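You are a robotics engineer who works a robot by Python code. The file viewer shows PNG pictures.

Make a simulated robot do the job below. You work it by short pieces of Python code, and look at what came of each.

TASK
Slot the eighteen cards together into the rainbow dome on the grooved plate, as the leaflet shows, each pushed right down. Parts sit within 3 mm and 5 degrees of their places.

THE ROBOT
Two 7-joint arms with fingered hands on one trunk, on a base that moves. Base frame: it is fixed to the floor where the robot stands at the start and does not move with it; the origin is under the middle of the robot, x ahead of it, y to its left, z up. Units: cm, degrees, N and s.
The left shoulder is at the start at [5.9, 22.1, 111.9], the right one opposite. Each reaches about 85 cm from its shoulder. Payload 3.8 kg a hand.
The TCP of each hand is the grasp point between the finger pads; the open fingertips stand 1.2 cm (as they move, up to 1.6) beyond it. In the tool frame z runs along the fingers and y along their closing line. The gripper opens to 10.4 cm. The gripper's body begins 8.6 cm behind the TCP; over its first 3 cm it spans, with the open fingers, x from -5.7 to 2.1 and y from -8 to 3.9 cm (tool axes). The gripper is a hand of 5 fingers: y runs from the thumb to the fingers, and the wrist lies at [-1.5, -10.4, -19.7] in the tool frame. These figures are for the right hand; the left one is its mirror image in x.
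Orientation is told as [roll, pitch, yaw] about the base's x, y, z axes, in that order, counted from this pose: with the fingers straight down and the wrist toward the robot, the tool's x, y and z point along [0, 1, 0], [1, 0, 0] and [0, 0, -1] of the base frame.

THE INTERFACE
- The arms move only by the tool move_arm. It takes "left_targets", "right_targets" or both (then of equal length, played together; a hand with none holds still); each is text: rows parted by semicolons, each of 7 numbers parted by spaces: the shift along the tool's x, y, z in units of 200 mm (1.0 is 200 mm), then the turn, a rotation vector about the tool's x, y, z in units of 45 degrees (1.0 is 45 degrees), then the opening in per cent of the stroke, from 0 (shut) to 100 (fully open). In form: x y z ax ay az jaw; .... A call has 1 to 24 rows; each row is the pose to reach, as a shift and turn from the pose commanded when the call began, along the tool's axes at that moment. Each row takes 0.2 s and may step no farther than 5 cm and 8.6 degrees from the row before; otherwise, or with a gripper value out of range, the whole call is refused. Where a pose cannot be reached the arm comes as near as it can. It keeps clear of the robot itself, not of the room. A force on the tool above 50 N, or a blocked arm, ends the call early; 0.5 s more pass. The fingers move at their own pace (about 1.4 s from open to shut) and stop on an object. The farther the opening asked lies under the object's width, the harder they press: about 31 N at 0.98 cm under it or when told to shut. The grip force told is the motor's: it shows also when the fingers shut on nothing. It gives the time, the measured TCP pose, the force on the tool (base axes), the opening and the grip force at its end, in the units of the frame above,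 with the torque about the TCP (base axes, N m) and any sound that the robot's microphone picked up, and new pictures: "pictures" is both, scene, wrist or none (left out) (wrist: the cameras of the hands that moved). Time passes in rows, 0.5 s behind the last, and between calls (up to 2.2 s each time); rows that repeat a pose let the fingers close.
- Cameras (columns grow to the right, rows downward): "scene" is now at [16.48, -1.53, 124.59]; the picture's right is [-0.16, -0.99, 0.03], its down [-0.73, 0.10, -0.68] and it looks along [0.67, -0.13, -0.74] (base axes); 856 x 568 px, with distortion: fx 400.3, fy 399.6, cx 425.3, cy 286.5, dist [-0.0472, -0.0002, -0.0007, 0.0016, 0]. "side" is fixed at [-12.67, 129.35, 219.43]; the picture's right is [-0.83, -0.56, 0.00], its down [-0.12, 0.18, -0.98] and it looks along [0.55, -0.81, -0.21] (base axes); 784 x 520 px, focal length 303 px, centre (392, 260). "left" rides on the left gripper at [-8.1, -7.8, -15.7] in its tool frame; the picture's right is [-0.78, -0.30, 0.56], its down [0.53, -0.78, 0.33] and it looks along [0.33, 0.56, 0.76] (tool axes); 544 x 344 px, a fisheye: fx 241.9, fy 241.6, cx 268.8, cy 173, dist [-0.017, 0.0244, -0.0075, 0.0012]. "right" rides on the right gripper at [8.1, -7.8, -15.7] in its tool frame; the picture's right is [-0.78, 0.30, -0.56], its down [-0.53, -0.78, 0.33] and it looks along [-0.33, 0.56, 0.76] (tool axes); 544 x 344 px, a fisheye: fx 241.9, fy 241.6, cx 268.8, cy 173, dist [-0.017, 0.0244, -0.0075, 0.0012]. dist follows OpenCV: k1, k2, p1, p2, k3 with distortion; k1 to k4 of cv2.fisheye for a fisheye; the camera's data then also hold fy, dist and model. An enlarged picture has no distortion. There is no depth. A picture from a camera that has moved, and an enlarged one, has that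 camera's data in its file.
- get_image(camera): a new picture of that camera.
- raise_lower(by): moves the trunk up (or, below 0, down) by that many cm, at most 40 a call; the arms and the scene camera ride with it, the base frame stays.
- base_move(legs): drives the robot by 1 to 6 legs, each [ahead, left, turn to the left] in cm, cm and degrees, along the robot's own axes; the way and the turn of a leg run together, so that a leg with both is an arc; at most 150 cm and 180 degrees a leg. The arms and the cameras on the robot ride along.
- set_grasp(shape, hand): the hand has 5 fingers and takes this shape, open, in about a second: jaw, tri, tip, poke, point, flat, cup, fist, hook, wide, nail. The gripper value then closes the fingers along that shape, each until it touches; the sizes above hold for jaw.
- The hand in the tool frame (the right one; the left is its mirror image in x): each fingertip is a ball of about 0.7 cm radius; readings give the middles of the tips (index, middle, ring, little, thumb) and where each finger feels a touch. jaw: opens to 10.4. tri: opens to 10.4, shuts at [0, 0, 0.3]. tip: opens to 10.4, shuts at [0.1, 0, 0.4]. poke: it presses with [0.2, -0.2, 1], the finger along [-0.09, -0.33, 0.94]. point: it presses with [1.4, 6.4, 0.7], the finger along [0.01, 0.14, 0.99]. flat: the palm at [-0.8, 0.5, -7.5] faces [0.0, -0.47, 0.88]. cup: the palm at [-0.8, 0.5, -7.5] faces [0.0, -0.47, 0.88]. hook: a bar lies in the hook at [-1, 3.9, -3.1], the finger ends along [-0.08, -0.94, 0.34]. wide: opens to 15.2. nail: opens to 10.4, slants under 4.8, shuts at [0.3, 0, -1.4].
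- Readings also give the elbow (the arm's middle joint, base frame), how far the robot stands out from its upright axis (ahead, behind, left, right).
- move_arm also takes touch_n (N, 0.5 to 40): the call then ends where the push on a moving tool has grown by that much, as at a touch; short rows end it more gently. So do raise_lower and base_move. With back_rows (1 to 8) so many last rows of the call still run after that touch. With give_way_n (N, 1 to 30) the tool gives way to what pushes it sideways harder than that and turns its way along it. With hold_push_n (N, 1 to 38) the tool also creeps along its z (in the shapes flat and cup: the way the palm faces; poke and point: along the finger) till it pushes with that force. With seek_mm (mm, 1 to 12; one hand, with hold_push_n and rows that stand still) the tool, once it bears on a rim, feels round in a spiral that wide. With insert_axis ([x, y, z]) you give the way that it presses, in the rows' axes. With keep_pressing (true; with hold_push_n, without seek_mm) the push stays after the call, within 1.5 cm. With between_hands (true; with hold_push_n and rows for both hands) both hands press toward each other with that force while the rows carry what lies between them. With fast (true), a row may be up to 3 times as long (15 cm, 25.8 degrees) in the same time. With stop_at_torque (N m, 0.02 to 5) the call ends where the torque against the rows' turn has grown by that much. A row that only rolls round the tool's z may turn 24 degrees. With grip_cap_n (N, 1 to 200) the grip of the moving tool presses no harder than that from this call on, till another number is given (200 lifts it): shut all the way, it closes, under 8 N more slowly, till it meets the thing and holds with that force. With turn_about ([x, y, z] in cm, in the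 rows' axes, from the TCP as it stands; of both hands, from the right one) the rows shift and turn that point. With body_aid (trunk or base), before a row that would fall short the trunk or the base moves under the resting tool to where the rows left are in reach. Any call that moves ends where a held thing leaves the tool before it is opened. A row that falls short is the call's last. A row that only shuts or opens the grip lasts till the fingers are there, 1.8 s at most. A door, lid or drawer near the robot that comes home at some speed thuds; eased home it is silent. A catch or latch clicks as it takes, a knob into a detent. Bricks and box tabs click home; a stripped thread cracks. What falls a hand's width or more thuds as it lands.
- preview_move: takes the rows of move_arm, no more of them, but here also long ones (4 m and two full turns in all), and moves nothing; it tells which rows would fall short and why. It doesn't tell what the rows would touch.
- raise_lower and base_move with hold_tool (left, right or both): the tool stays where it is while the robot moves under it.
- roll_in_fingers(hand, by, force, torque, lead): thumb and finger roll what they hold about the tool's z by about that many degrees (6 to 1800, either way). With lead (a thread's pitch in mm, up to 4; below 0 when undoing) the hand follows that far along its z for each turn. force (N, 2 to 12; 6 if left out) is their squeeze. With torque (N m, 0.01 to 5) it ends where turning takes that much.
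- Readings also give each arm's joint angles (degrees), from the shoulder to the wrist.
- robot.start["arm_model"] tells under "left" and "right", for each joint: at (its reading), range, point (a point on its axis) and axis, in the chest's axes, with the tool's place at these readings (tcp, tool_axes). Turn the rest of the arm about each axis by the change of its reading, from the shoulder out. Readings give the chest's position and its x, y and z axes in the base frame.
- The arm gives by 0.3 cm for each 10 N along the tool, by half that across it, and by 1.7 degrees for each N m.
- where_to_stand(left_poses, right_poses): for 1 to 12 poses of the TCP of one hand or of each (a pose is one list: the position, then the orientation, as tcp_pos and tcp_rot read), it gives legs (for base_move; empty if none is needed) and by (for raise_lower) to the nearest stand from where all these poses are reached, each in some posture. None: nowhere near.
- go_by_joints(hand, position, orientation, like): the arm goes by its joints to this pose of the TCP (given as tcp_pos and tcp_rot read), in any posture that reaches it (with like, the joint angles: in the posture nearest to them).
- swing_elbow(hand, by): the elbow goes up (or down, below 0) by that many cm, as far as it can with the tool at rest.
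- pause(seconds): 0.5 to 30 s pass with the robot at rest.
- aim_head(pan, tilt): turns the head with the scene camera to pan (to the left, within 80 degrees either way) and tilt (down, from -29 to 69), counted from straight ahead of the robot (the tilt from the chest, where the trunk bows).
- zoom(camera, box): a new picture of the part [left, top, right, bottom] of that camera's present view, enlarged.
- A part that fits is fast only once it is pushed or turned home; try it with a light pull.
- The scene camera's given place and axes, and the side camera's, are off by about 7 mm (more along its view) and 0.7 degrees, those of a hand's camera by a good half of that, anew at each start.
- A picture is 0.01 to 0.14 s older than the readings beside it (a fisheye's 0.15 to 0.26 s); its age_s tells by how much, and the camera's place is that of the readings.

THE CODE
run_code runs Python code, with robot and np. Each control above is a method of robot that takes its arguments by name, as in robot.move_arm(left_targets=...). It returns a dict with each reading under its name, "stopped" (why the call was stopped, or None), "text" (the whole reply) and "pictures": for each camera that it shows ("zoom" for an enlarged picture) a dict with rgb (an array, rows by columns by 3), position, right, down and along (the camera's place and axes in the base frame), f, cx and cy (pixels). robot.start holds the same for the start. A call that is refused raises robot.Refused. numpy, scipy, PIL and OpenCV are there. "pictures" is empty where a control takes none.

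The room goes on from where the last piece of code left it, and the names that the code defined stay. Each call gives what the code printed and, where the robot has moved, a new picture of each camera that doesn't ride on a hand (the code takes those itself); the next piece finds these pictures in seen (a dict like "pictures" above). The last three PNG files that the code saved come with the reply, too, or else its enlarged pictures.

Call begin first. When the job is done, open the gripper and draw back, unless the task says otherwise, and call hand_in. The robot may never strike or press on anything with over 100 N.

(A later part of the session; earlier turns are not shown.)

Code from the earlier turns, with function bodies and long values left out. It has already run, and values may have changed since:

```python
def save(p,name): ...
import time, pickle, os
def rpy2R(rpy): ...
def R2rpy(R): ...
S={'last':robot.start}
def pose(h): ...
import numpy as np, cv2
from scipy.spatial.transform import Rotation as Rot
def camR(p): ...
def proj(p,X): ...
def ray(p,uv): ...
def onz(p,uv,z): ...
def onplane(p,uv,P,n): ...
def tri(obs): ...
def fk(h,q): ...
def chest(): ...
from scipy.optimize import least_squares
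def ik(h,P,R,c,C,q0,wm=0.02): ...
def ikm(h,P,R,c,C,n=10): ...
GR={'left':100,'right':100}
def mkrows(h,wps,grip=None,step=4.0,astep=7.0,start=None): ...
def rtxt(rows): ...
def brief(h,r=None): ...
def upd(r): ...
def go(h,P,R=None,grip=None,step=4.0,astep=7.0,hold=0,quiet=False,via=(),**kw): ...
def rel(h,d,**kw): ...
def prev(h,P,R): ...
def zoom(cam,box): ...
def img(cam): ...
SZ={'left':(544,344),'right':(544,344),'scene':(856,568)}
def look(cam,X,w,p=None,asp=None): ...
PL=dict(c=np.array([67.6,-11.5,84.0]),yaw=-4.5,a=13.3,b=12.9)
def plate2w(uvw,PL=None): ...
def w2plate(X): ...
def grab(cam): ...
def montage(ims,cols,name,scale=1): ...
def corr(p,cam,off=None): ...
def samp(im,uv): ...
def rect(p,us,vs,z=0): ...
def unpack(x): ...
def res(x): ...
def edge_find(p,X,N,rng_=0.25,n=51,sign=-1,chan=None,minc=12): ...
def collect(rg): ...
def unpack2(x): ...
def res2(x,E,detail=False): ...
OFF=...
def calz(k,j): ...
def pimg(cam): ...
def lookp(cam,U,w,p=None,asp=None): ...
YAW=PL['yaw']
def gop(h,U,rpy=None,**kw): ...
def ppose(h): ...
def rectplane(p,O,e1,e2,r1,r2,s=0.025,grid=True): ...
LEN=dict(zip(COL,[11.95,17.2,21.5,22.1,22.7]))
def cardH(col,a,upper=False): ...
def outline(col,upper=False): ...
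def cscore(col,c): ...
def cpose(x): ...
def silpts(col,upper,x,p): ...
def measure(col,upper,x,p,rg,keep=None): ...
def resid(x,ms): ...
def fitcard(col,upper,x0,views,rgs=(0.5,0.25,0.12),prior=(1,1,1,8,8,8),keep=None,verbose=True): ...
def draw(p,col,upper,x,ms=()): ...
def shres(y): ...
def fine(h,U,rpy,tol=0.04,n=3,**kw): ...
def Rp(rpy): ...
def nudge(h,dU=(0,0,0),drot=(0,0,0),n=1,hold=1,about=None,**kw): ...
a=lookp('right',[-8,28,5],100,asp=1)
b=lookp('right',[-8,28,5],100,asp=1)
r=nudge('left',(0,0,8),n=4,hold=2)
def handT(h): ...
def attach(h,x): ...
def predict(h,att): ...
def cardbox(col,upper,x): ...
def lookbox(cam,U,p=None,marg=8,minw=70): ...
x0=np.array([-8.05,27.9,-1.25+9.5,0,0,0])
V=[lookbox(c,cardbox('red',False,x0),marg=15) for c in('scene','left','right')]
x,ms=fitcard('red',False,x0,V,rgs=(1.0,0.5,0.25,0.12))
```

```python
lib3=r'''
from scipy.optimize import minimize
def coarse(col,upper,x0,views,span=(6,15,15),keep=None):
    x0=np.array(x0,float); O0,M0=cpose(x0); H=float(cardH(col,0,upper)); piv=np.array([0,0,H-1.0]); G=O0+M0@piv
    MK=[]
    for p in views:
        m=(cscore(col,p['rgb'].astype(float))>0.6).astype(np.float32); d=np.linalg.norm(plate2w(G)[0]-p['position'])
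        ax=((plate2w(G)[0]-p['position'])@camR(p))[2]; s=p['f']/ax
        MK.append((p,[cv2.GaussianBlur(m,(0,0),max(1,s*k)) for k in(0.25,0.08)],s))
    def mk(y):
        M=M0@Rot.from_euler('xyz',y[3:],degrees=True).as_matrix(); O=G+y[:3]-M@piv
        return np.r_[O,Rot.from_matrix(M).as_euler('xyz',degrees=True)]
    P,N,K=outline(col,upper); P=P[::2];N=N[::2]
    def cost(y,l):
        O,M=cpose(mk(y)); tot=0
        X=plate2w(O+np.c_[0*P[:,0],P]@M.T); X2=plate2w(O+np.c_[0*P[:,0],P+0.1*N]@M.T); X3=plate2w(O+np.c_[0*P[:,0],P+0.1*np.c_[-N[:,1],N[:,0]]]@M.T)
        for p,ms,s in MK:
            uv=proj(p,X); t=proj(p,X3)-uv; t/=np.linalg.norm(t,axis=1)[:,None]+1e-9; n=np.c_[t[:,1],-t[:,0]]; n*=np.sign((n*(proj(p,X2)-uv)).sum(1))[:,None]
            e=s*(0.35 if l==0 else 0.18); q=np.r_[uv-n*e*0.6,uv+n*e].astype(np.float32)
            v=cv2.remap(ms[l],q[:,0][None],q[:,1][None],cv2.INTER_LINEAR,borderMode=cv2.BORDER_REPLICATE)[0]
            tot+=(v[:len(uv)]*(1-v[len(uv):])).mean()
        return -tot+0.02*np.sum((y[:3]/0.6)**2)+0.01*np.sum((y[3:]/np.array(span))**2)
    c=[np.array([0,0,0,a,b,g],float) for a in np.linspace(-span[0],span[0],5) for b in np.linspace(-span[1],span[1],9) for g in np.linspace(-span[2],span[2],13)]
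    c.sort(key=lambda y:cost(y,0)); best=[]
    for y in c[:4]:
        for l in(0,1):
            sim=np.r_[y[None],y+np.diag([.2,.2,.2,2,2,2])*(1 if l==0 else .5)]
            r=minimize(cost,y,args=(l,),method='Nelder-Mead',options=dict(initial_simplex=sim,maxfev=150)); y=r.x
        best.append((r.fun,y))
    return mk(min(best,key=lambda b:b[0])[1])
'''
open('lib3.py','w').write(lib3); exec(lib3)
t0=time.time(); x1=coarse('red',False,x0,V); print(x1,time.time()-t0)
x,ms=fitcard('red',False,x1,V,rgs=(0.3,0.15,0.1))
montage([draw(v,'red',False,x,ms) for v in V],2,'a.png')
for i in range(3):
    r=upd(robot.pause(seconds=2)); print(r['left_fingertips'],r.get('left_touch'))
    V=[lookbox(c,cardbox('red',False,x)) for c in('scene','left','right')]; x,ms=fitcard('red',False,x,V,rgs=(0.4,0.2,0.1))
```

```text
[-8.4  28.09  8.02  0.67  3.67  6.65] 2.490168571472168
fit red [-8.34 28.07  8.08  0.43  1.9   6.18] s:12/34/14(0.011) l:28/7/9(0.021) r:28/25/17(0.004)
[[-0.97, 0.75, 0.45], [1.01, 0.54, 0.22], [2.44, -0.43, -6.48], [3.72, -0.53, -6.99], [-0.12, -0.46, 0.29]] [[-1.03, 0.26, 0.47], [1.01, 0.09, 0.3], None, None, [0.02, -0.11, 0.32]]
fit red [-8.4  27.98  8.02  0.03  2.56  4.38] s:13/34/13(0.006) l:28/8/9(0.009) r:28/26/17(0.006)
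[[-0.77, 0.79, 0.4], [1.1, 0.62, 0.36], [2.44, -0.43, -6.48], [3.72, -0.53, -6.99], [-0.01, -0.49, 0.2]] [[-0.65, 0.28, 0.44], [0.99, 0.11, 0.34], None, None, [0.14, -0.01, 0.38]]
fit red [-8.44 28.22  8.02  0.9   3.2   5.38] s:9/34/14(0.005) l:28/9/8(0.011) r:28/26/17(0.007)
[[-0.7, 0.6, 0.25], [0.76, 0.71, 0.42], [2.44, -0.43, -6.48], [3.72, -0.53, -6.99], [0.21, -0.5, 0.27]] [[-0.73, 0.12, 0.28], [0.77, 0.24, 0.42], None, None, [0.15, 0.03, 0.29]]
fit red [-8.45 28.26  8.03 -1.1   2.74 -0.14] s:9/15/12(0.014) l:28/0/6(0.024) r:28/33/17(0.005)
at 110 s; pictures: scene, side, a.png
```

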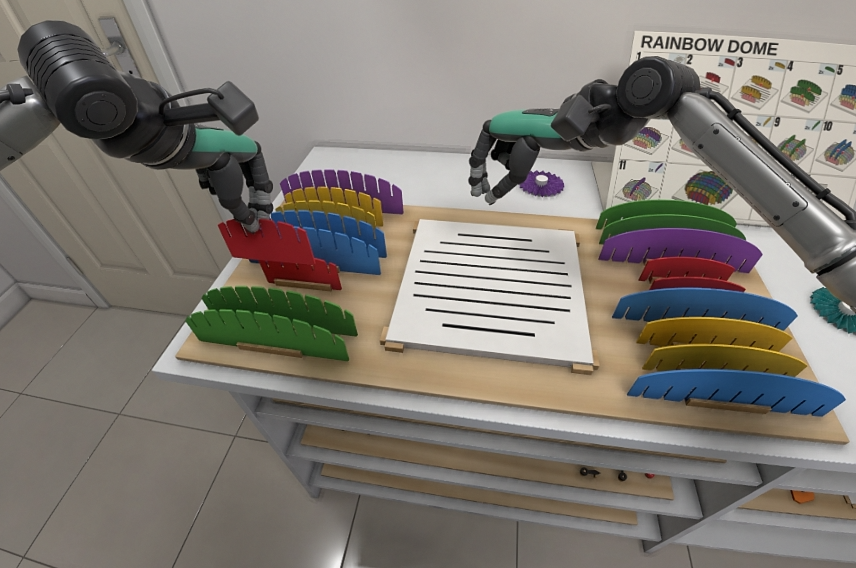

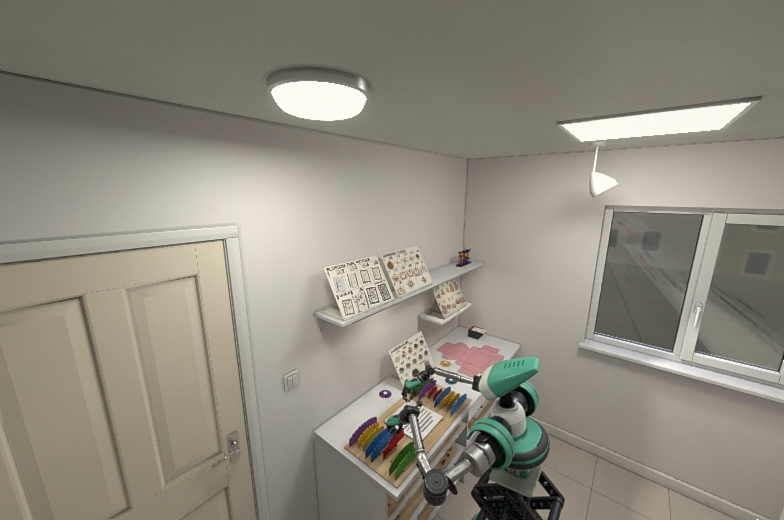

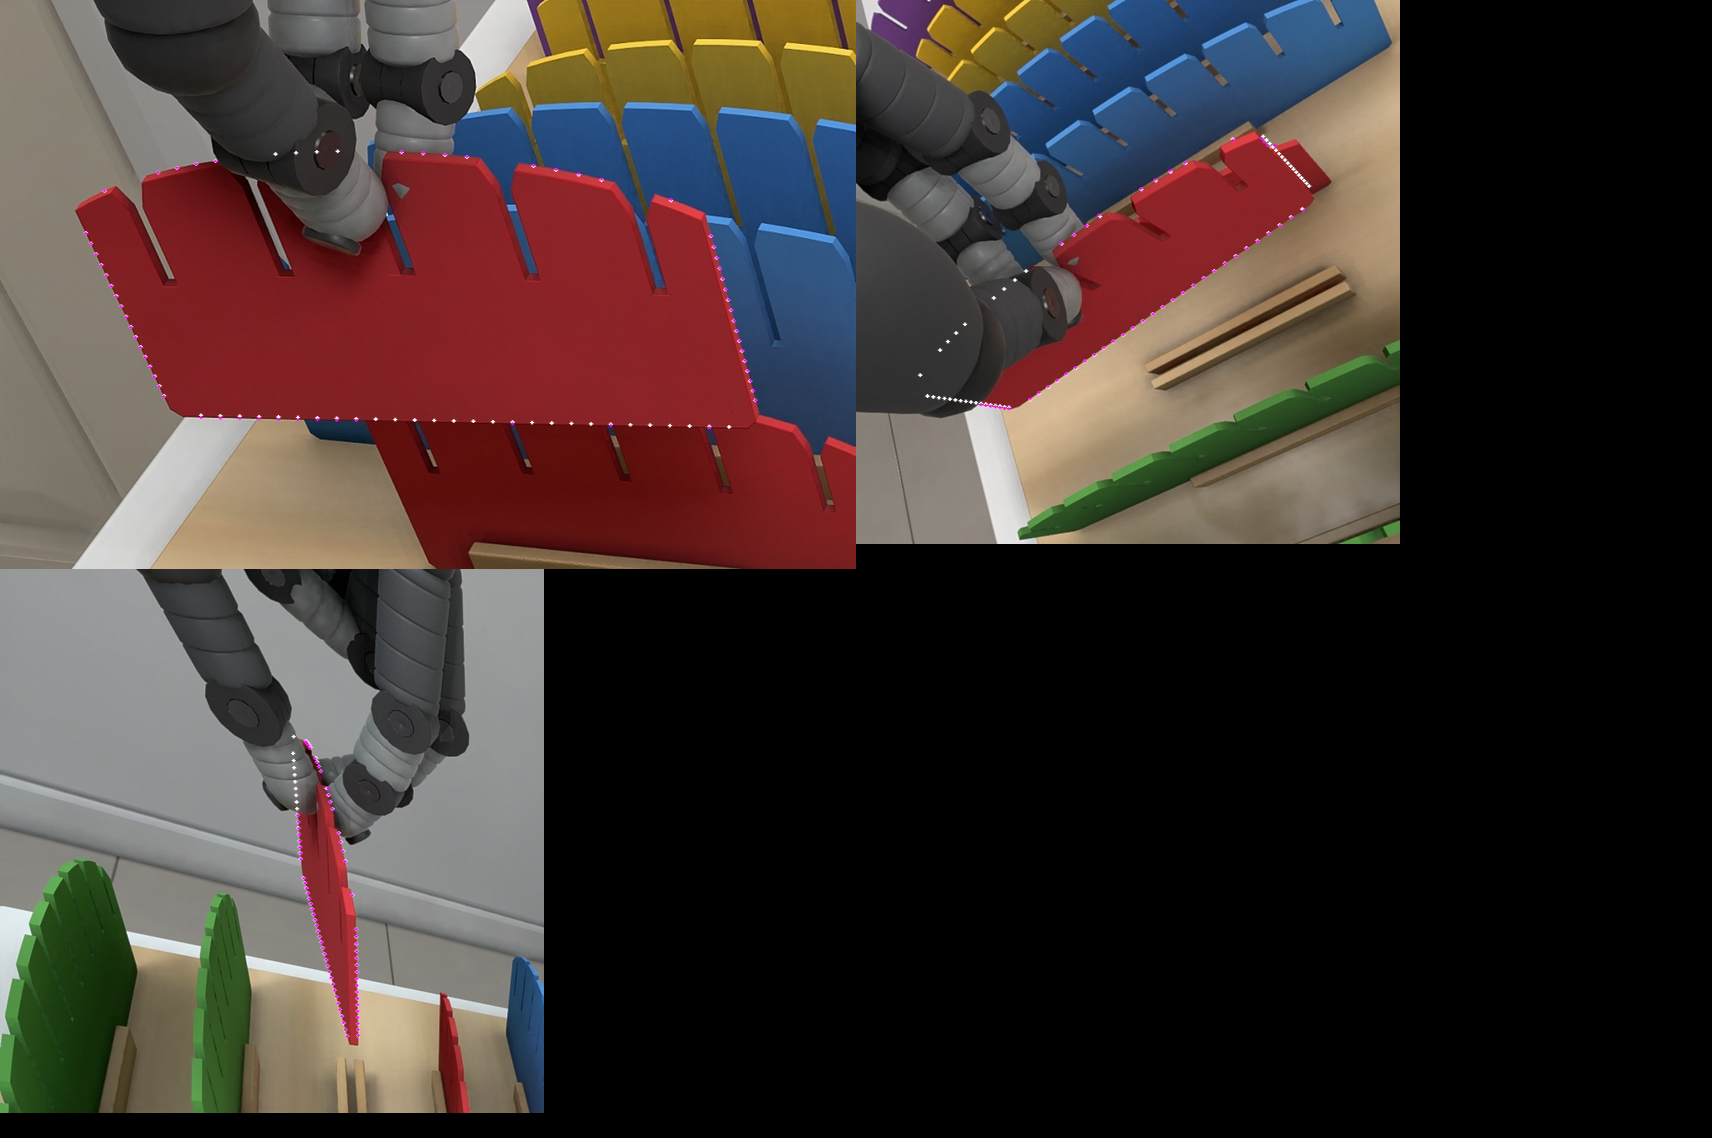

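```python
def seecard(col,upper,x,cams=('scene','left','right'),co=False,name=None,keep=None,rgs=(0.4,0.2,0.1),marg=10):
    V=[lookbox(c,cardbox(col,upper,x),marg=marg) for c in cams]
    if co: x=coarse(col,upper,x,V)
    x,ms=fitcard(col,upper,x,V,rgs=rgs,keep=keep); S['V']=V; S['ms']=ms
    if name: montage([draw(v,col,upper,x,ms) for v in V],2,name)
    return x
r=nudge('left',hold=2,grip_cap_n=8)
for i in range(6):
    r=upd(robot.pause(seconds=1)); print(r['left_grasp_force'],r['left_fingertips'],r.get('left_touch'))
    x=seecard('red',False,x,co=True)
```

```text
8.4 [[-0.91, 0.59, 0.44], [0.93, 0.65, 0.44], [2.44, -0.43, -6.48], [3.72, -0.53, -6.99], [0.13, -0.73, 0.28]] [[-0.86, 0.14, 0.44], [0.94, 0.2, 0.41], None, None, [0.05, -0.1, 0.33]]
fit red [-8.63 28.24  8.    0.02  3.79 -1.19] s:11/31/13(0.003) l:28/10/7(0.015) r:28/29/18(0.003)
8.0 [[-0.91, 0.59, 0.44], [0.93, 0.65, 0.44], [2.44, -0.43, -6.48], [3.72, -0.53, -6.99], [0.16, -0.6, 0.32]] [[-0.95, 0.1, 0.42], [0.95, 0.2, 0.38], None, None, [0.03, -0.12, 0.24]]
fit red [-8.64 28.24  8.    0.27  4.08 -0.45] s:11/31/13(0.003) l:28/11/8(0.011) r:0/17/16(0.003)
8.2 [[-0.82, 0.59, 0.42], [0.96, 0.6, 0.41], [2.44, -0.43, -6.48], [3.72, -0.53, -6.99], [0.04, -0.68, 0.31]] [[-0.77, 0.11, 0.39], [0.98, 0.11, 0.41], None, None, [0.07, -0.06, 0.29]]
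fit red [-8.58 28.26  7.99  0.33  3.45  0.6 ] s:11/31/13(0.003) l:28/12/9(0.011) r:28/32/18(0.005)
8.2 [[-0.82, 0.59, 0.42], [0.96, 0.6, 0.41], [2.44, -0.43, -6.48], [3.72, -0.53, -6.99], [0.04, -0.68, 0.31]] [[-0.82, 0.08, 0.39], [0.91, 0.14, 0.45], None, None, [0.09, -0.11, 0.35]]
fit red [-8.59 28.25  7.98  0.31  3.49  0.6 ] s:11/31/13(0.007) l:28/12/9(0.013) r:28/32/18(0.005)
7.8 [[-0.79, 0.7, 0.46], [0.96, 0.6, 0.41], [2.44, -0.43, -6.48], [3.72, -0.53, -6.99], [0.04, -0.68, 0.31]] [[-0.83, 0.18, 0.39], [0.91, 0.08, 0.34], None, None, [-0.01, -0.06, 0.38]]
fit red [-8.59 28.26  7.98  0.13  3.5   0.59] s:11/31/13(0.008) l:28/12/9(0.014) r:28/32/18(0.006)
7.6 [[-0.79, 0.7, 0.46], [0.96, 0.6, 0.41], [2.44, -0.43, -6.48], [3.72, -0.53, -6.99], [0.08, -0.57, 0.25]] [[-0.78, 0.21, 0.41], [0.88, 0.05, 0.4], None, None, [-0.05, -0.11, 0.35]]
fit red [-8.45 28.22  7.96  0.46  2.46  2.22] s:10/32/14(0.006) l:28/10/8(0.011) r:28/26/18(0.003)
at 117 s; pictures: scene, side, 318_zoom.png, 320_zoom.png, 322_zoom.png
```

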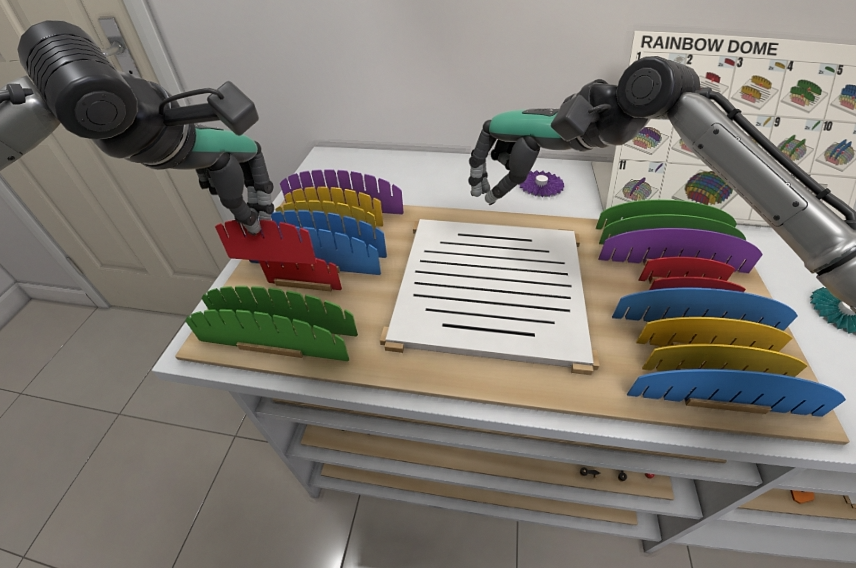

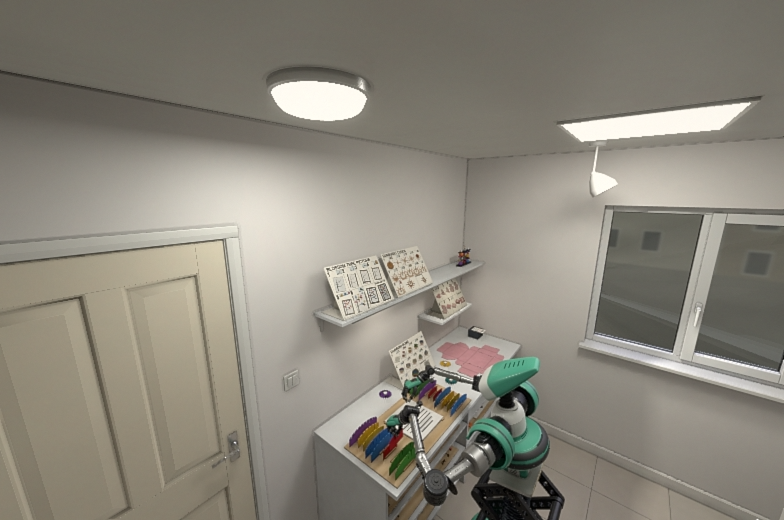

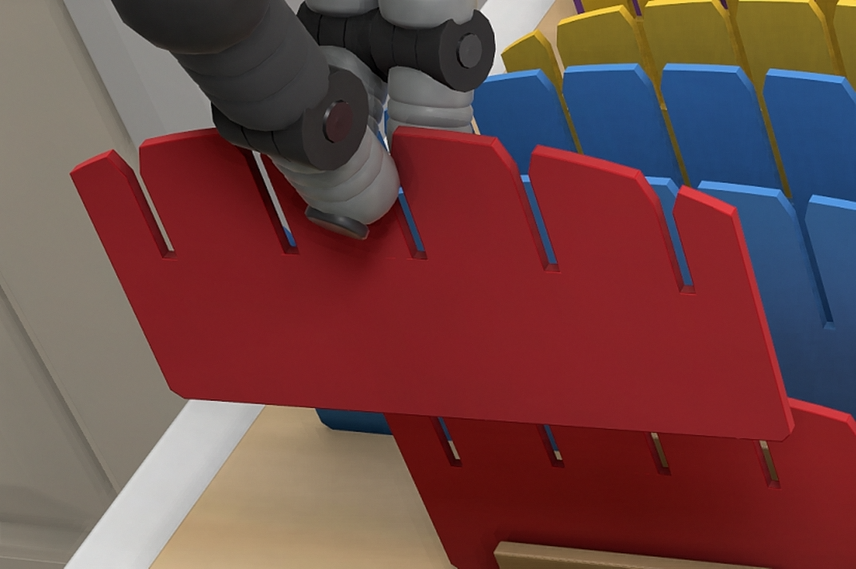

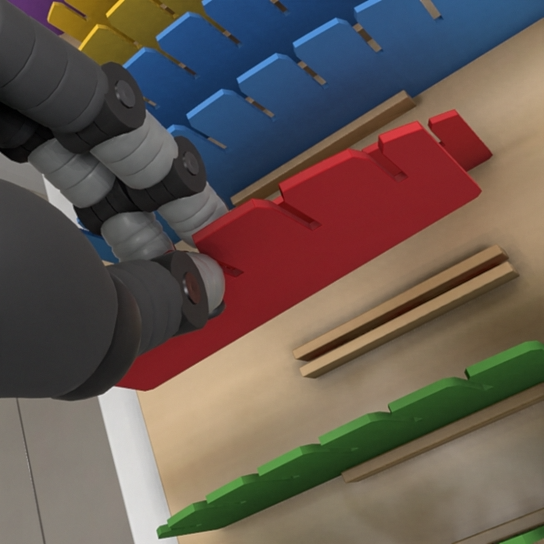

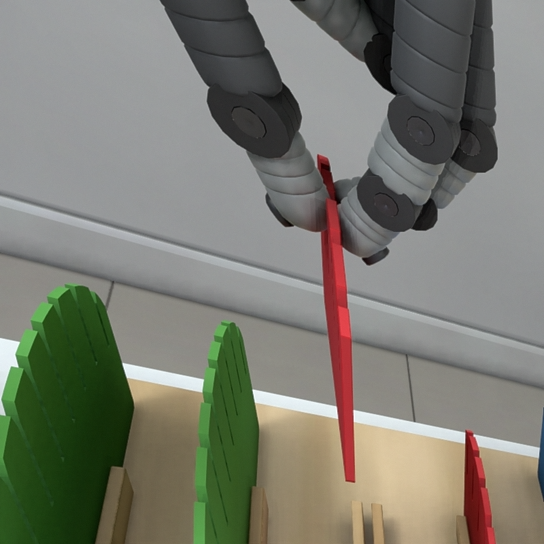

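```python
for cap,g in [(4,0),(2.5,0),(6,1.0)]:
    GR['left']=g; r=nudge('left',hold=2,grip_cap_n=cap); print('cap',cap,g)
    for i in range(6):
        r=upd(robot.pause(seconds=1)); print(r['left_grasp_force'],r['left_finger_gap'],end=' ')
        x=seecard('red',False,x,cams=('scene','left'),rgs=(0.6,0.3,0.1))
    print(r['left_fingertips'],r.get('left_touch'))
save(S['V'][0],'a.png')
```

```text
cap 4 0
4.2 0.01 fit red [-8.47 28.04  7.95 -0.98  3.04  3.73] s:9/34/13(0.006) l:28/9/9(0.012)
3.9 0.01 fit red [-8.46 28.05  7.94 -1.05  3.08  3.7 ] s:9/34/13(0.005) l:28/9/9(0.012)
3.8 0.01 fit red [-8.48 28.04  7.96 -1.01  3.07  3.7 ] s:9/34/13(0.005) l:28/9/8(0.013)
4.8 0.01 fit red [-8.46 28.05  7.94 -1.05  3.07  3.7 ] s:9/34/13(0.005) l:28/9/9(0.012)
3.7 0.06 fit red [-8.51 27.97  8.   -1.76  3.25  3.54] s:9/34/13(0.003) l:28/9/11(0.016)
3.8 0.03 fit red [-8.56 27.95  8.   -1.94  3.75  3.46] s:9/34/13(0.005) l:28/9/11(0.011)
[[-0.9, 0.65, 0.42], [0.96, 0.6, 0.41], [2.52, -0.52, -6.28], [3.61, -0.65, -6.78], [0.05, -0.71, 0.3]] [[-0.94, 0.22, 0.3], [0.82, 0.12, 0.34], None, None, [-0.01, -0.05, 0.3]]
cap 2.5 0
2.7 0.0 fit red [-8.49 27.98  7.97 -1.42  3.27  5.25] s:9/34/13(0.005) l:28/10/10(0.011)
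2.5 0.0 fit red [-8.5  27.98  7.97 -1.45  3.3   5.2 ] s:9/34/13(0.005) l:28/10/10(0.011)
2.5 0.0 fit red [-8.5  27.98  7.97 -1.45  3.31  5.2 ] s:9/34/13(0.005) l:28/10/10(0.011)
2.5 0.0 fit red [-8.5  27.98  7.97 -1.46  3.31  5.2 ] s:9/34/13(0.005) l:28/10/10(0.011)
3.1 0.0 fit red [-8.5  27.98  7.97 -1.46  3.31  5.2 ] s:9/34/13(0.005) l:28/10/10(0.011)
2.4 0.0 fit red [-8.5  27.98  7.97 -1.45  3.31  5.2 ] s:9/34/13(0.004) l:28/10/10(0.011)
[[-0.93, 0.84, 0.35], [0.76, 0.61, 0.44], [2.42, -0.71, -5.97], [3.66, -0.69, -6.73], [0.05, -0.71, 0.3]] [[-0.89, 0.2, 0.35], [0.82, 0.07, 0.34], None, None, [-0.03, -0.06, 0.31]]
cap 6 1.0
5.7 0.0 fit red [-8.54 28.15  7.96  0.13  3.99  5.57] s:10/34/14(0.005) l:28/10/10(0.011)
5.8 0.0 fit red [-8.55 28.14  7.97  0.18  3.96  5.62] s:10/34/13(0.005) l:28/10/9(0.012)
5.7 0.0 fit red [-8.51 28.17  7.95  0.01  3.5   4.64] s:10/33/13(0.006) l:28/9/10(0.011)
6.1 0.0 fit red [-8.53 28.16  7.96  0.05  3.48  4.64] s:10/33/13(0.005) l:28/9/10(0.010)
6.0 0.0 fit red [-8.53 28.16  7.96  0.01  3.52  4.61] s:10/33/13(0.005) l:28/9/10(0.010)
5.8 0.0 fit red [-8.53 28.15  7.97  0.04  3.48  4.63] s:10/33/13(0.005) l:28/9/10(0.009)
[[-0.83, 0.65, 0.37], [0.89, 0.64, 0.38], [2.49, -0.41, -6.57], [3.66, -0.63, -7.15], [0.05, -0.71, 0.3]] [[-0.9, 0.23, 0.4], [0.88, 0.03, 0.4], None, None, [0.06, -0.05, 0.39]]
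at 138 s; pictures: scene, side, a.png
```

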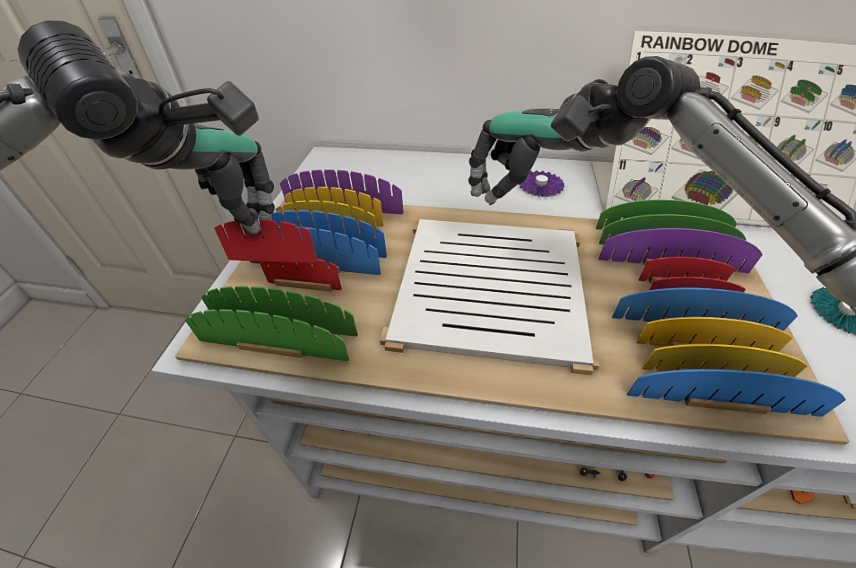

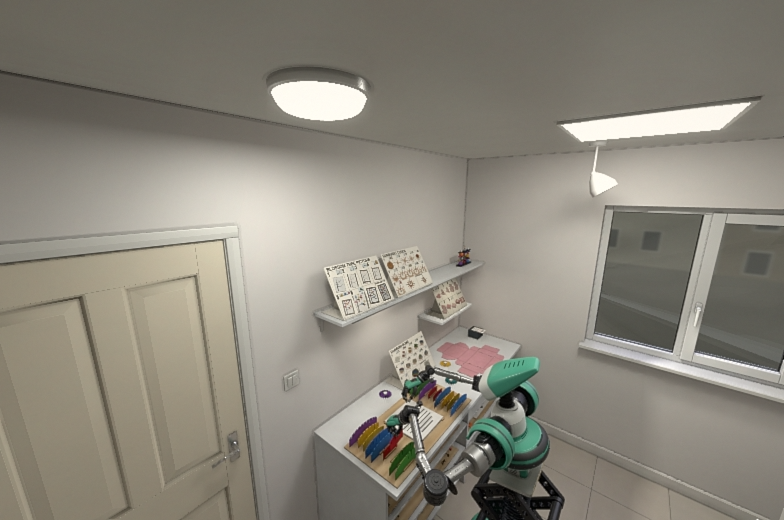

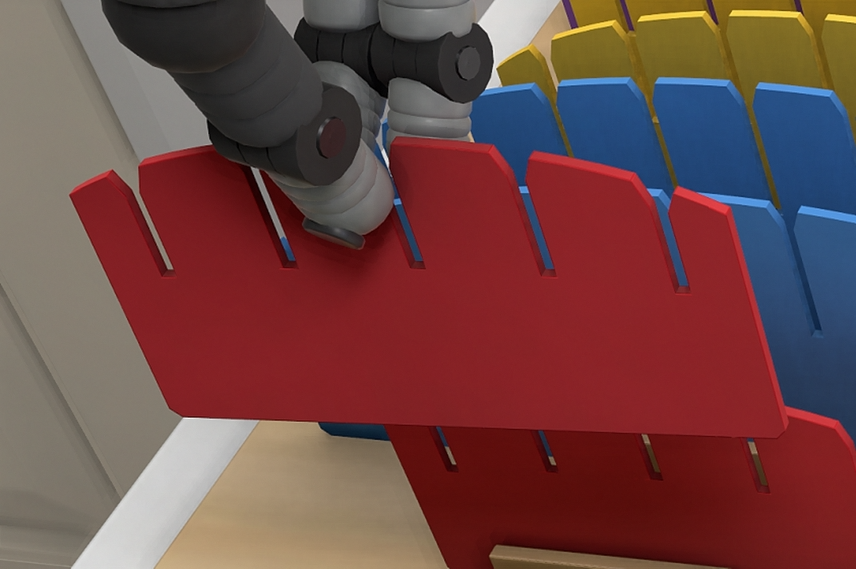

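```python
lib4=r'''
def rawzoom(cam,U,p,marg=8,minw=70):
    W,H=SZ[cam]; uv=proj(p,plate2w(U)); lo=uv.min(0)-marg; hi=uv.max(0)+marg
    c=(lo+hi)/2; s=np.maximum(hi-lo,minw if cam!='scene' else [minw*1.5,minw]); lo=np.maximum(c-s/2,0); hi=np.minimum(c+s/2,[W,H])
    if (hi-lo).min()<20: return None
    return zoom(cam,[*lo,*hi])
def refine(cam,zs,verbose=False):
    nz=np.zeros(6); half=12.988
    for rg in (0.28,0.16):
        E=[]
        for z in zs:
            if z is None or z['f']<300: continue
            q=corr(z,cam,OFF[cam]+nz); im=z['rgb'].astype(float)
            for ax in(0,1):
                for sg in(-1,1):
                    s_=np.linspace(-11,11,34); U=np.zeros((34,3)); U[:,ax]=sg*half; U[:,1-ax]=s_
                    N=np.zeros((34,3)); N[:,ax]=sg
                    if (((plate2w(U)-q['position'])@camR(q))[:,2]<2).any(): continue
                    uv,ok,tt=edge_find(q,plate2w(U),plate2w(N)-PL['c'],rg)
                    ins=np.nan_to_num(samp(z['rgb'],proj(q,plate2w(U-N*0.3)))); ok&=(ins.min(1)>110)&(np.ptp(ins,axis=1)<25)
                    out=np.nan_to_num(samp(z['rgb'],proj(q,plate2w(U+N*0.2)))); ok&=(out.min(1)>45)&(out[:,0]>out[:,1]-8)&(out[:,1]>out[:,2]-10)&(out[:,2]>0.4*out[:,0])
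                    if ok.sum()>=3: E.append((z,ax,sg,ray(z,uv[ok])@camR(z)))
        if not E: return nz
        def f(n):
            o=OFF[cam]+n; out=[]
            for z,ax,sg,dirs in E:
                R=camR(z); pos=z['position']+R@o[:3]; d=dirs@(R@Rot.from_rotvec(np.radians(o[3:])).as_matrix()).T
                X=pos+d*((PL['c'][2]-pos[2])/d[:,2])[:,None]; out.append((w2plate(X)[:,ax]*sg-half)/0.015)
            return np.r_[np.concatenate(out),3*n/np.array([.06,.06,.06,.1,.1,.1])]
        s=least_squares(f,nz,loss='cauchy'); nz=s.x
    if verbose: print(cam,'refine',nz.round(3),sorted({(e[1],e[2]) for e in E}),len(s.fun),np.median(np.abs(s.fun))*0.015)
    return nz
def views(cam,boxes,ref=True,verbose=False,marg=10):
    p=pimg(cam); zs=[rawzoom(cam,b,p,marg) for b in boxes]; zs=[z for z in zs if z is not None]; nz=np.zeros(6)
    if ref:
        if cam=='scene': ex=[rawzoom(cam,[[a*13,b*13,0] for a in(-1,1) for b in(-1,1)],p,5)]
        else:
            ex=[]; W,H=SZ[cam]
            for a in(-1,1):
                for b in(-1,1):
                    u=proj(p,plate2w([[a*11,b*11,0]]))[0]
                    if 25<u[0]<W-25 and 15<u[1]<H-15 and np.hypot(u[0]-W/2,u[1]-H/2)<215: ex.append(rawzoom(cam,[[a*11,b*11,0]],p,0,110))
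        nz=refine(cam,ex,verbose)
    return [corr(z,cam,OFF[cam]+nz) for z in zs]
def seecard(col,upper,x,cams=('scene','left','right'),co=False,name=None,keep=None,rgs=(0.4,0.2,0.1),marg=10,ref=True,verbose=False,prior=(1,1,1,8,8,8)):
    V=[]
    for c in cams:
        B=cardbox(col,upper,x); boxes=[B]
        if c!='scene':
            uv=proj(pimg(c),plate2w(B))
            if np.ptp(uv,axis=0).max()>150:
                O,M=cpose(x); boxes=[np.array([B[0],B[2],B[4],O]),np.array([B[1],B[3],B[4],O])]
        V+=views(c,boxes,ref,verbose,marg)
    if co: x=coarse(col,upper,x,V)
    x,ms=fitcard(col,upper,x,V,rgs=rgs,keep=keep,prior=prior); S['V']=V; S['ms']=ms; S['x']=x; S['cu']=(col,upper)
    if name: show(name)
    return x
def show(name='a.png',marks=True):
    montage([draw(v,*S['cu'],S['x'],S['ms']) if marks else v['rgb'] for v in S['V']],2 if len(S['V'])<5 else 3,name)
def carry(h,x,xt,**kw):
    """move the hand so that the card at pose x comes to pose xt"""
    O,M=cpose(x); Ot,Mt=cpose(xt); rv=np.degrees(Rot.from_matrix(Mt@M.T).as_rotvec())
    P=handT(h)[0]; dP=Ot+Mt@M.T@(P-O)-P
    n=max(1,int(np.ceil(np.linalg.norm(dP)/kw.pop('step',2.5))),int(np.ceil(np.linalg.norm(rv)/kw.pop('astep',5))))
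    return nudge(h,dP,rv,n=n,**kw)
'''
open('lib4.py','w').write(lib4); exec(lib4)
GR['left']=0; nudge('left',hold=1,grip_cap_n=4)
x=seecard('red',False,x,cams=('scene','left'),ref=False)
gop('right',[9,-19,12],[10,-10,65],hold=1); print(w2plate(pimg('right')['position']), S['last']['right_joint angles'])
upd(robot.aim_head(pan=0,tilt=35))
att=attach('left',x)
carry('left',x,[0,10,9,0,0,0]); x=predict('left',att)
carry('left',x,[9.6,0,2,0,0,0],hold=3); x=predict('left',att); print(x); brief('left'); print(S['last']['left_joint angles'])
x=seecard('red',False,x,co=True,name='a.png',verbose=True)
```

```text
fit red [-8.51 28.13  7.95 -0.24  3.36  3.11] s:9/33/13(0.005) l:28/7/9(0.013)
right t 140.6 pos [74.32, -31.88, 94.62] rot [10.5, -10.4, 60.4] F [0.0, -0.4, -0.1] M [-0.01, 0.0, 0.01] gap 0.24 gf 0.2 stop: None
[[ -0.13 -26.61  27.28]] [91.9, 18.2, -43.6, 20.1, 93.6, -86.7, -64.7]
[ 9.96 -0.1   2.34 -0.32 -0.14  0.21]
left t 145.9 pos [77.34, -12.87, 91.04] rot [0.6, -3.4, -7.6] F [0.64, -0.6, -0.36] M [-0.04, 0.02, -0.02] gap 0.06 gf 4.4 stop: None
[83.1, 9.1, -64.0, 63.1, 35.5, -73.2, 45.3]
scene refine [ 0.   -0.01  0.    0.01 -0.   -0.01] [(0, -1), (0, 1), (1, -1), (1, 1)] 123 0.007718053872292074
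left refine [ 0.01 -0.05  0.04  0.02  0.07 -0.01] [(0, 1), (1, -1), (1, 1)] 37 0.0027885975422563547
right refine [-0.04  0.06  0.08  0.04 -0.    0.02] [(0, -1), (0, 1), (1, -1), (1, 1)] 135 0.0058692783523959235
fit red [ 9.93 -0.15  2.54 -0.89  0.67  1.41] s:28/34/15(0.006) l:28/22/11(0.009) r:28/26/13(0.008)
at 146 s; pictures: scene, side, a.png
```

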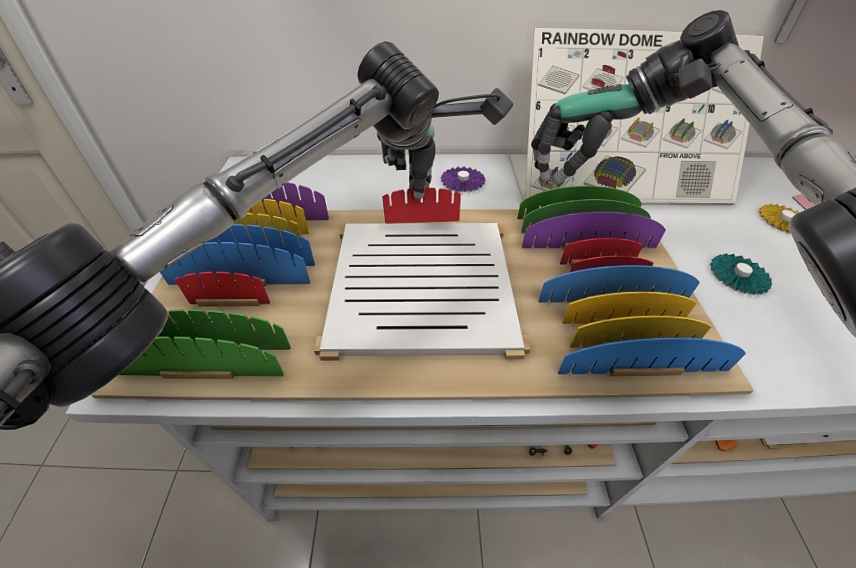

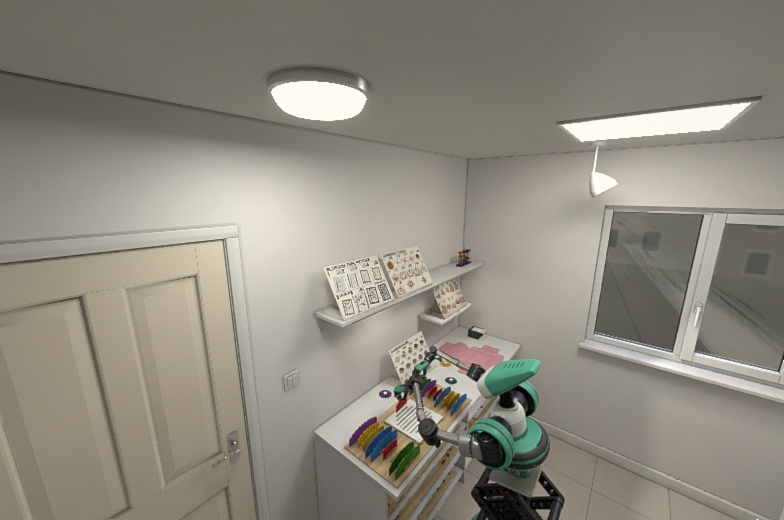

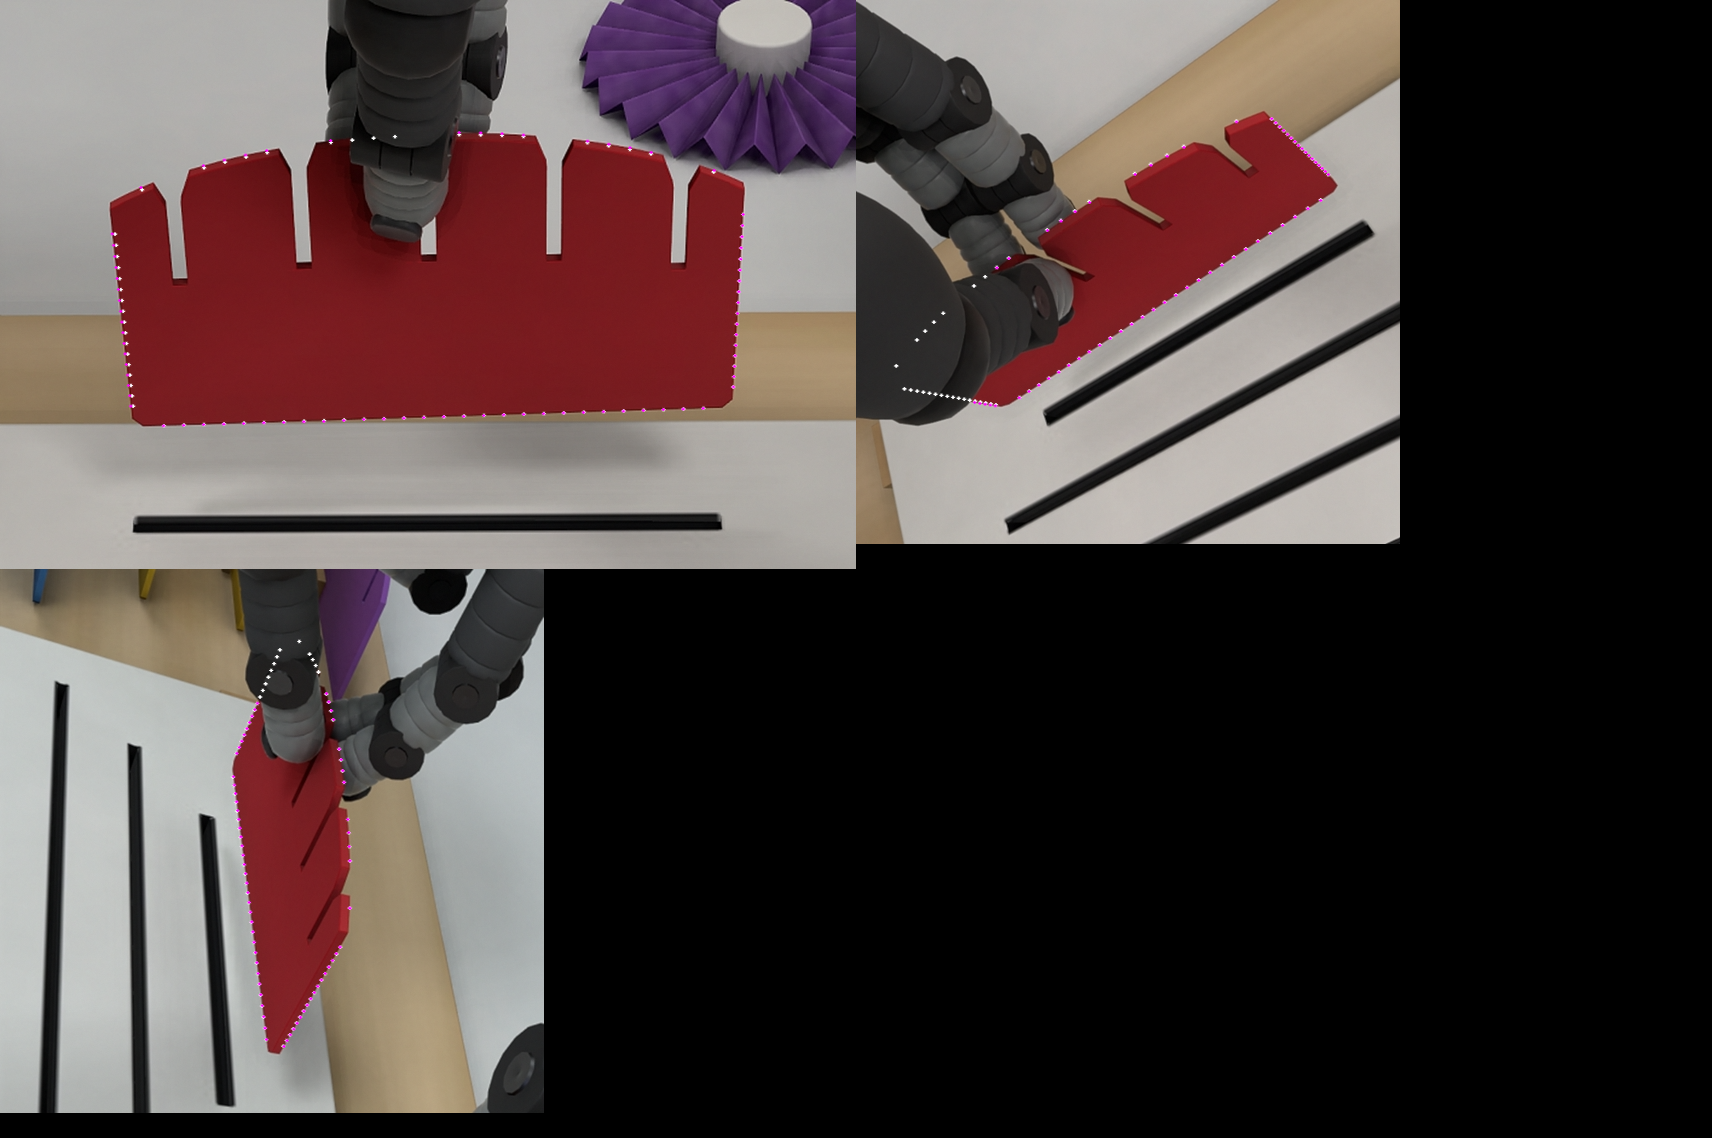

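```python
def enderr(col,x,xt):
    L=LEN[col]/2; O,M=cpose(x); Ot,Mt=cpose(xt)
    return np.array([(O+M@[0,s*L,0]-Ot-Mt@[0,s*L,0])@Mt for s in(-1,1)])
def servo(h,col,upper,x,xt,tol=(0.07,0.05,0.13),n=6,cams=('scene','left','right'),**kw):
    for i in range(n):
        att=attach(h,x); r=carry(h,x,xt,hold=2,step=1.0,astep=3,touch_n=4)
        if r['stopped']: brief(h)
        x=seecard(col,upper,predict(h,att),cams=cams,rgs=(0.5,0.2,0.1),**kw); e=enderr(col,x,xt)
        if (np.abs(e)<np.array(tol)).all() and abs(Rot.from_matrix(cpose(xt)[1].T@cpose(x)[1]).as_euler('xyz',degrees=True)[1])<1.2: return x,True
    return x,False
x,ok=servo('left','red',False,x,[9.6,0,0.3,0,0,0]); print(ok)
if ok:
    att=attach('left',x); r=nudge('left',(9.6-x[0],-x[1],-0.8),n=4,hold=1,touch_n=3); brief('left')
    x=seecard('red',False,predict('left',att),name='a.png',keep=lambda X,K,U:U[2]>0.1)
```

```text
fit red [ 9.37 -0.05  0.2   0.14  0.63 -0.07] s:12/34/15(0.016) l:28/22/11(0.006) r:28/19/15(0.008)
fit red [ 9.57  0.01  0.41  0.06 -0.35 -0.2 ] s:28/34/15(0.028) l:28/22/11(0.002) r:28/21/15(0.006)
True
left t 150.2 pos [76.84, -12.9, 87.96] rot [1.9, -4.3, -9.3] F [-0.2, -0.2, 1.1] M [0.01, 0.0, 0.02] gap 0.08 gf 4.4 stop: None
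fit red [ 9.6   0.09 -0.43  3.15 -0.34 -0.02] s:0/32/15(0.015) l:0/17/11(0.005) r:0/16/17(0.006)
at 150 s; pictures: scene, side, a.png
```

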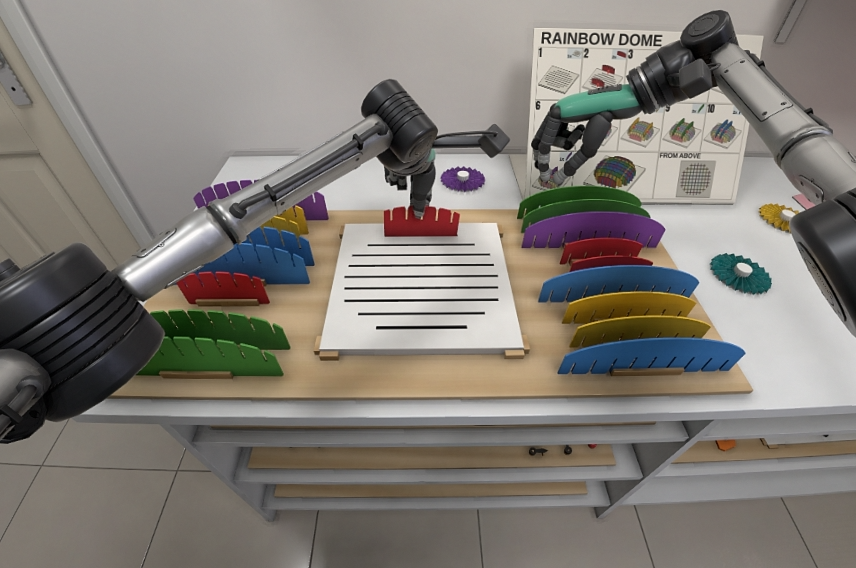

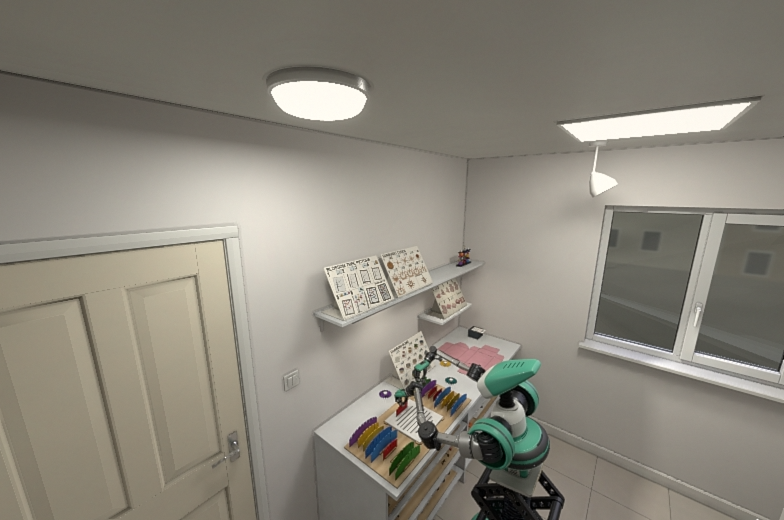

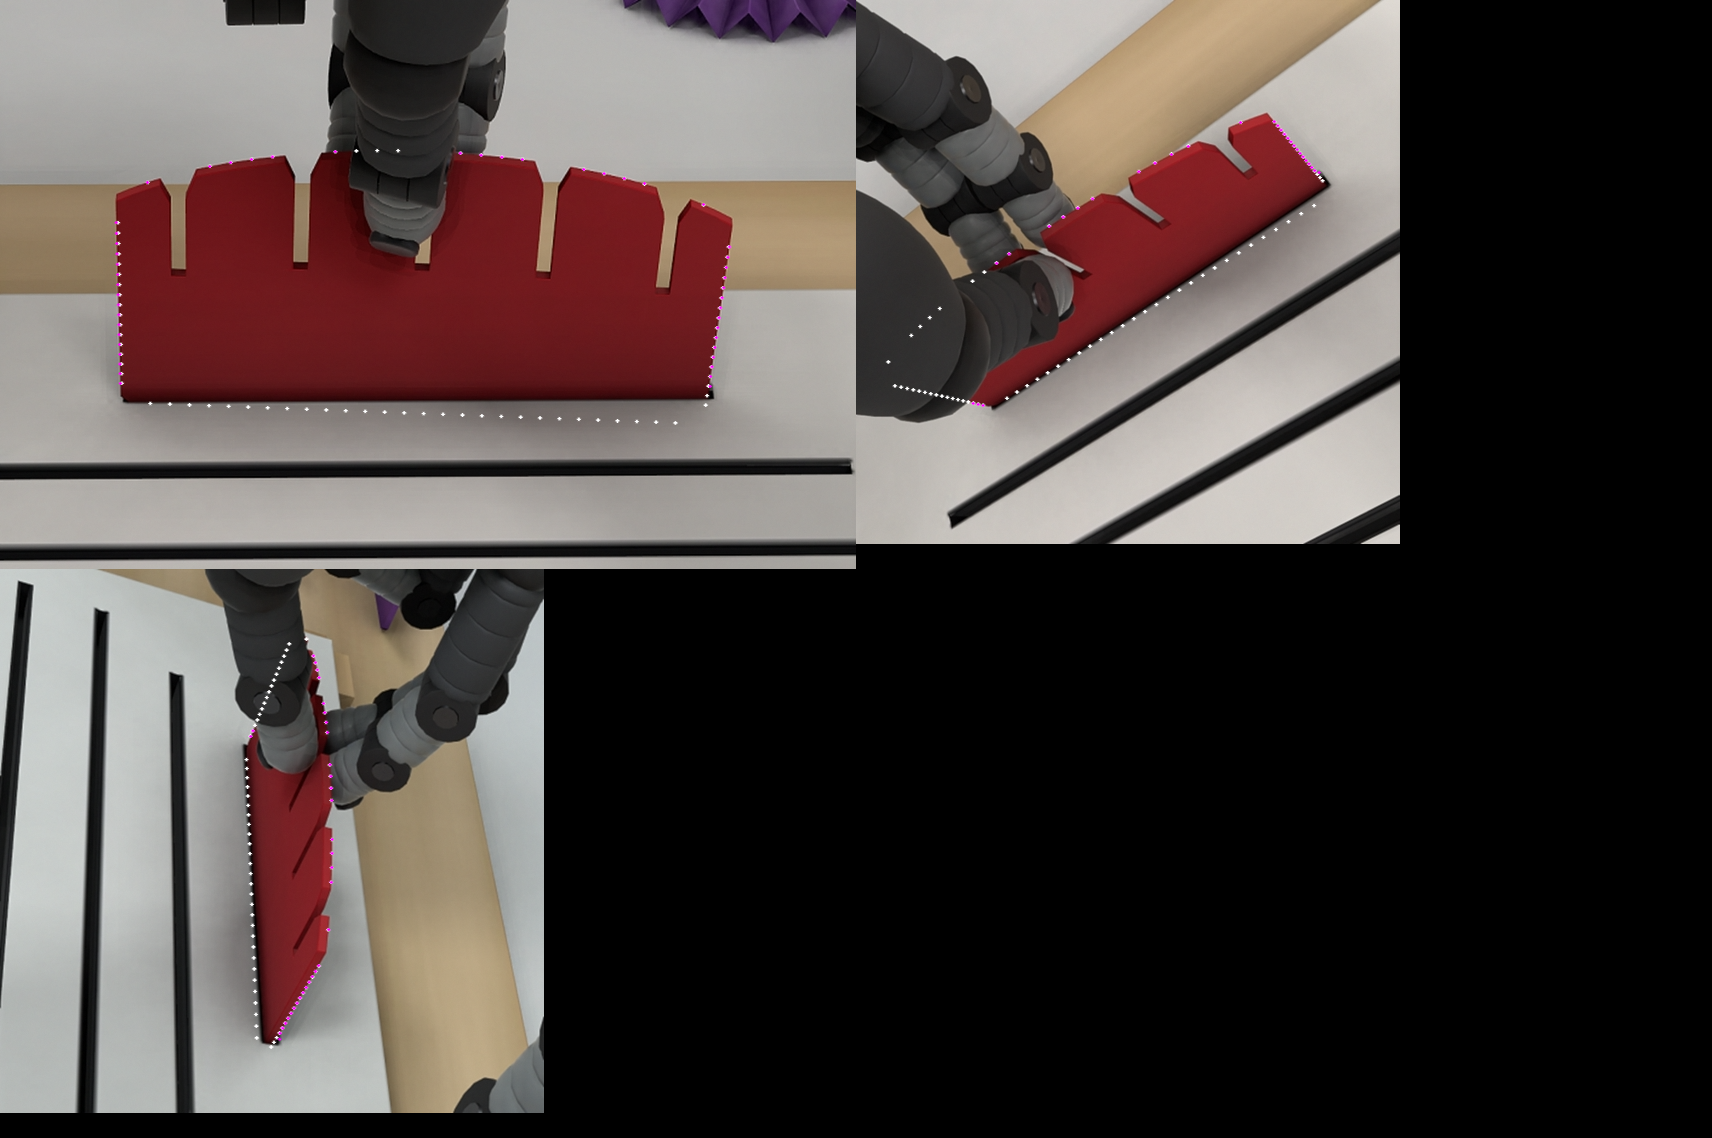

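```python
above=lambda X,K,U:U[2]>0.1
att=attach('left',x); r=nudge('left',(0,-0.15,-0.05),n=2,hold=1,touch_n=3); brief('left')
x=seecard('red',False,predict('left',att),keep=above)
att=attach('left',x); r=nudge('left',(0,0,-0.4),n=3,hold=1,touch_n=3); brief('left')
x=seecard('red',False,predict('left',att),keep=above,name='a.png')
```

```text
left t 151.0 pos [76.92, -12.84, 87.96] rot [1.9, -4.3, -9.3] F [-0.2, -0.4, 0.4] M [-0.01, 0.02, -0.02] gap 0.02 gf 4.6 stop: None
fit red [ 9.61  0.1  -0.38  3.54 -0.12  0.06] s:0/31/15(0.007) l:0/20/11(0.004) r:0/16/15(0.004)
left t 152.2 pos [76.98, -12.92, 87.77] rot [1.8, -4.5, -9.3] F [-0.2, -2.7, 2.8] M [-0.04, -0.02, 0.01] gap 0.03 gf 3.7 stop: None
fit red [ 9.61  0.12 -0.57  4.84  0.47  0.19] s:0/30/15(0.012) l:0/16/11(0.008) r:0/14/18(0.005)
at 152 s; pictures: scene, side, a.png
```

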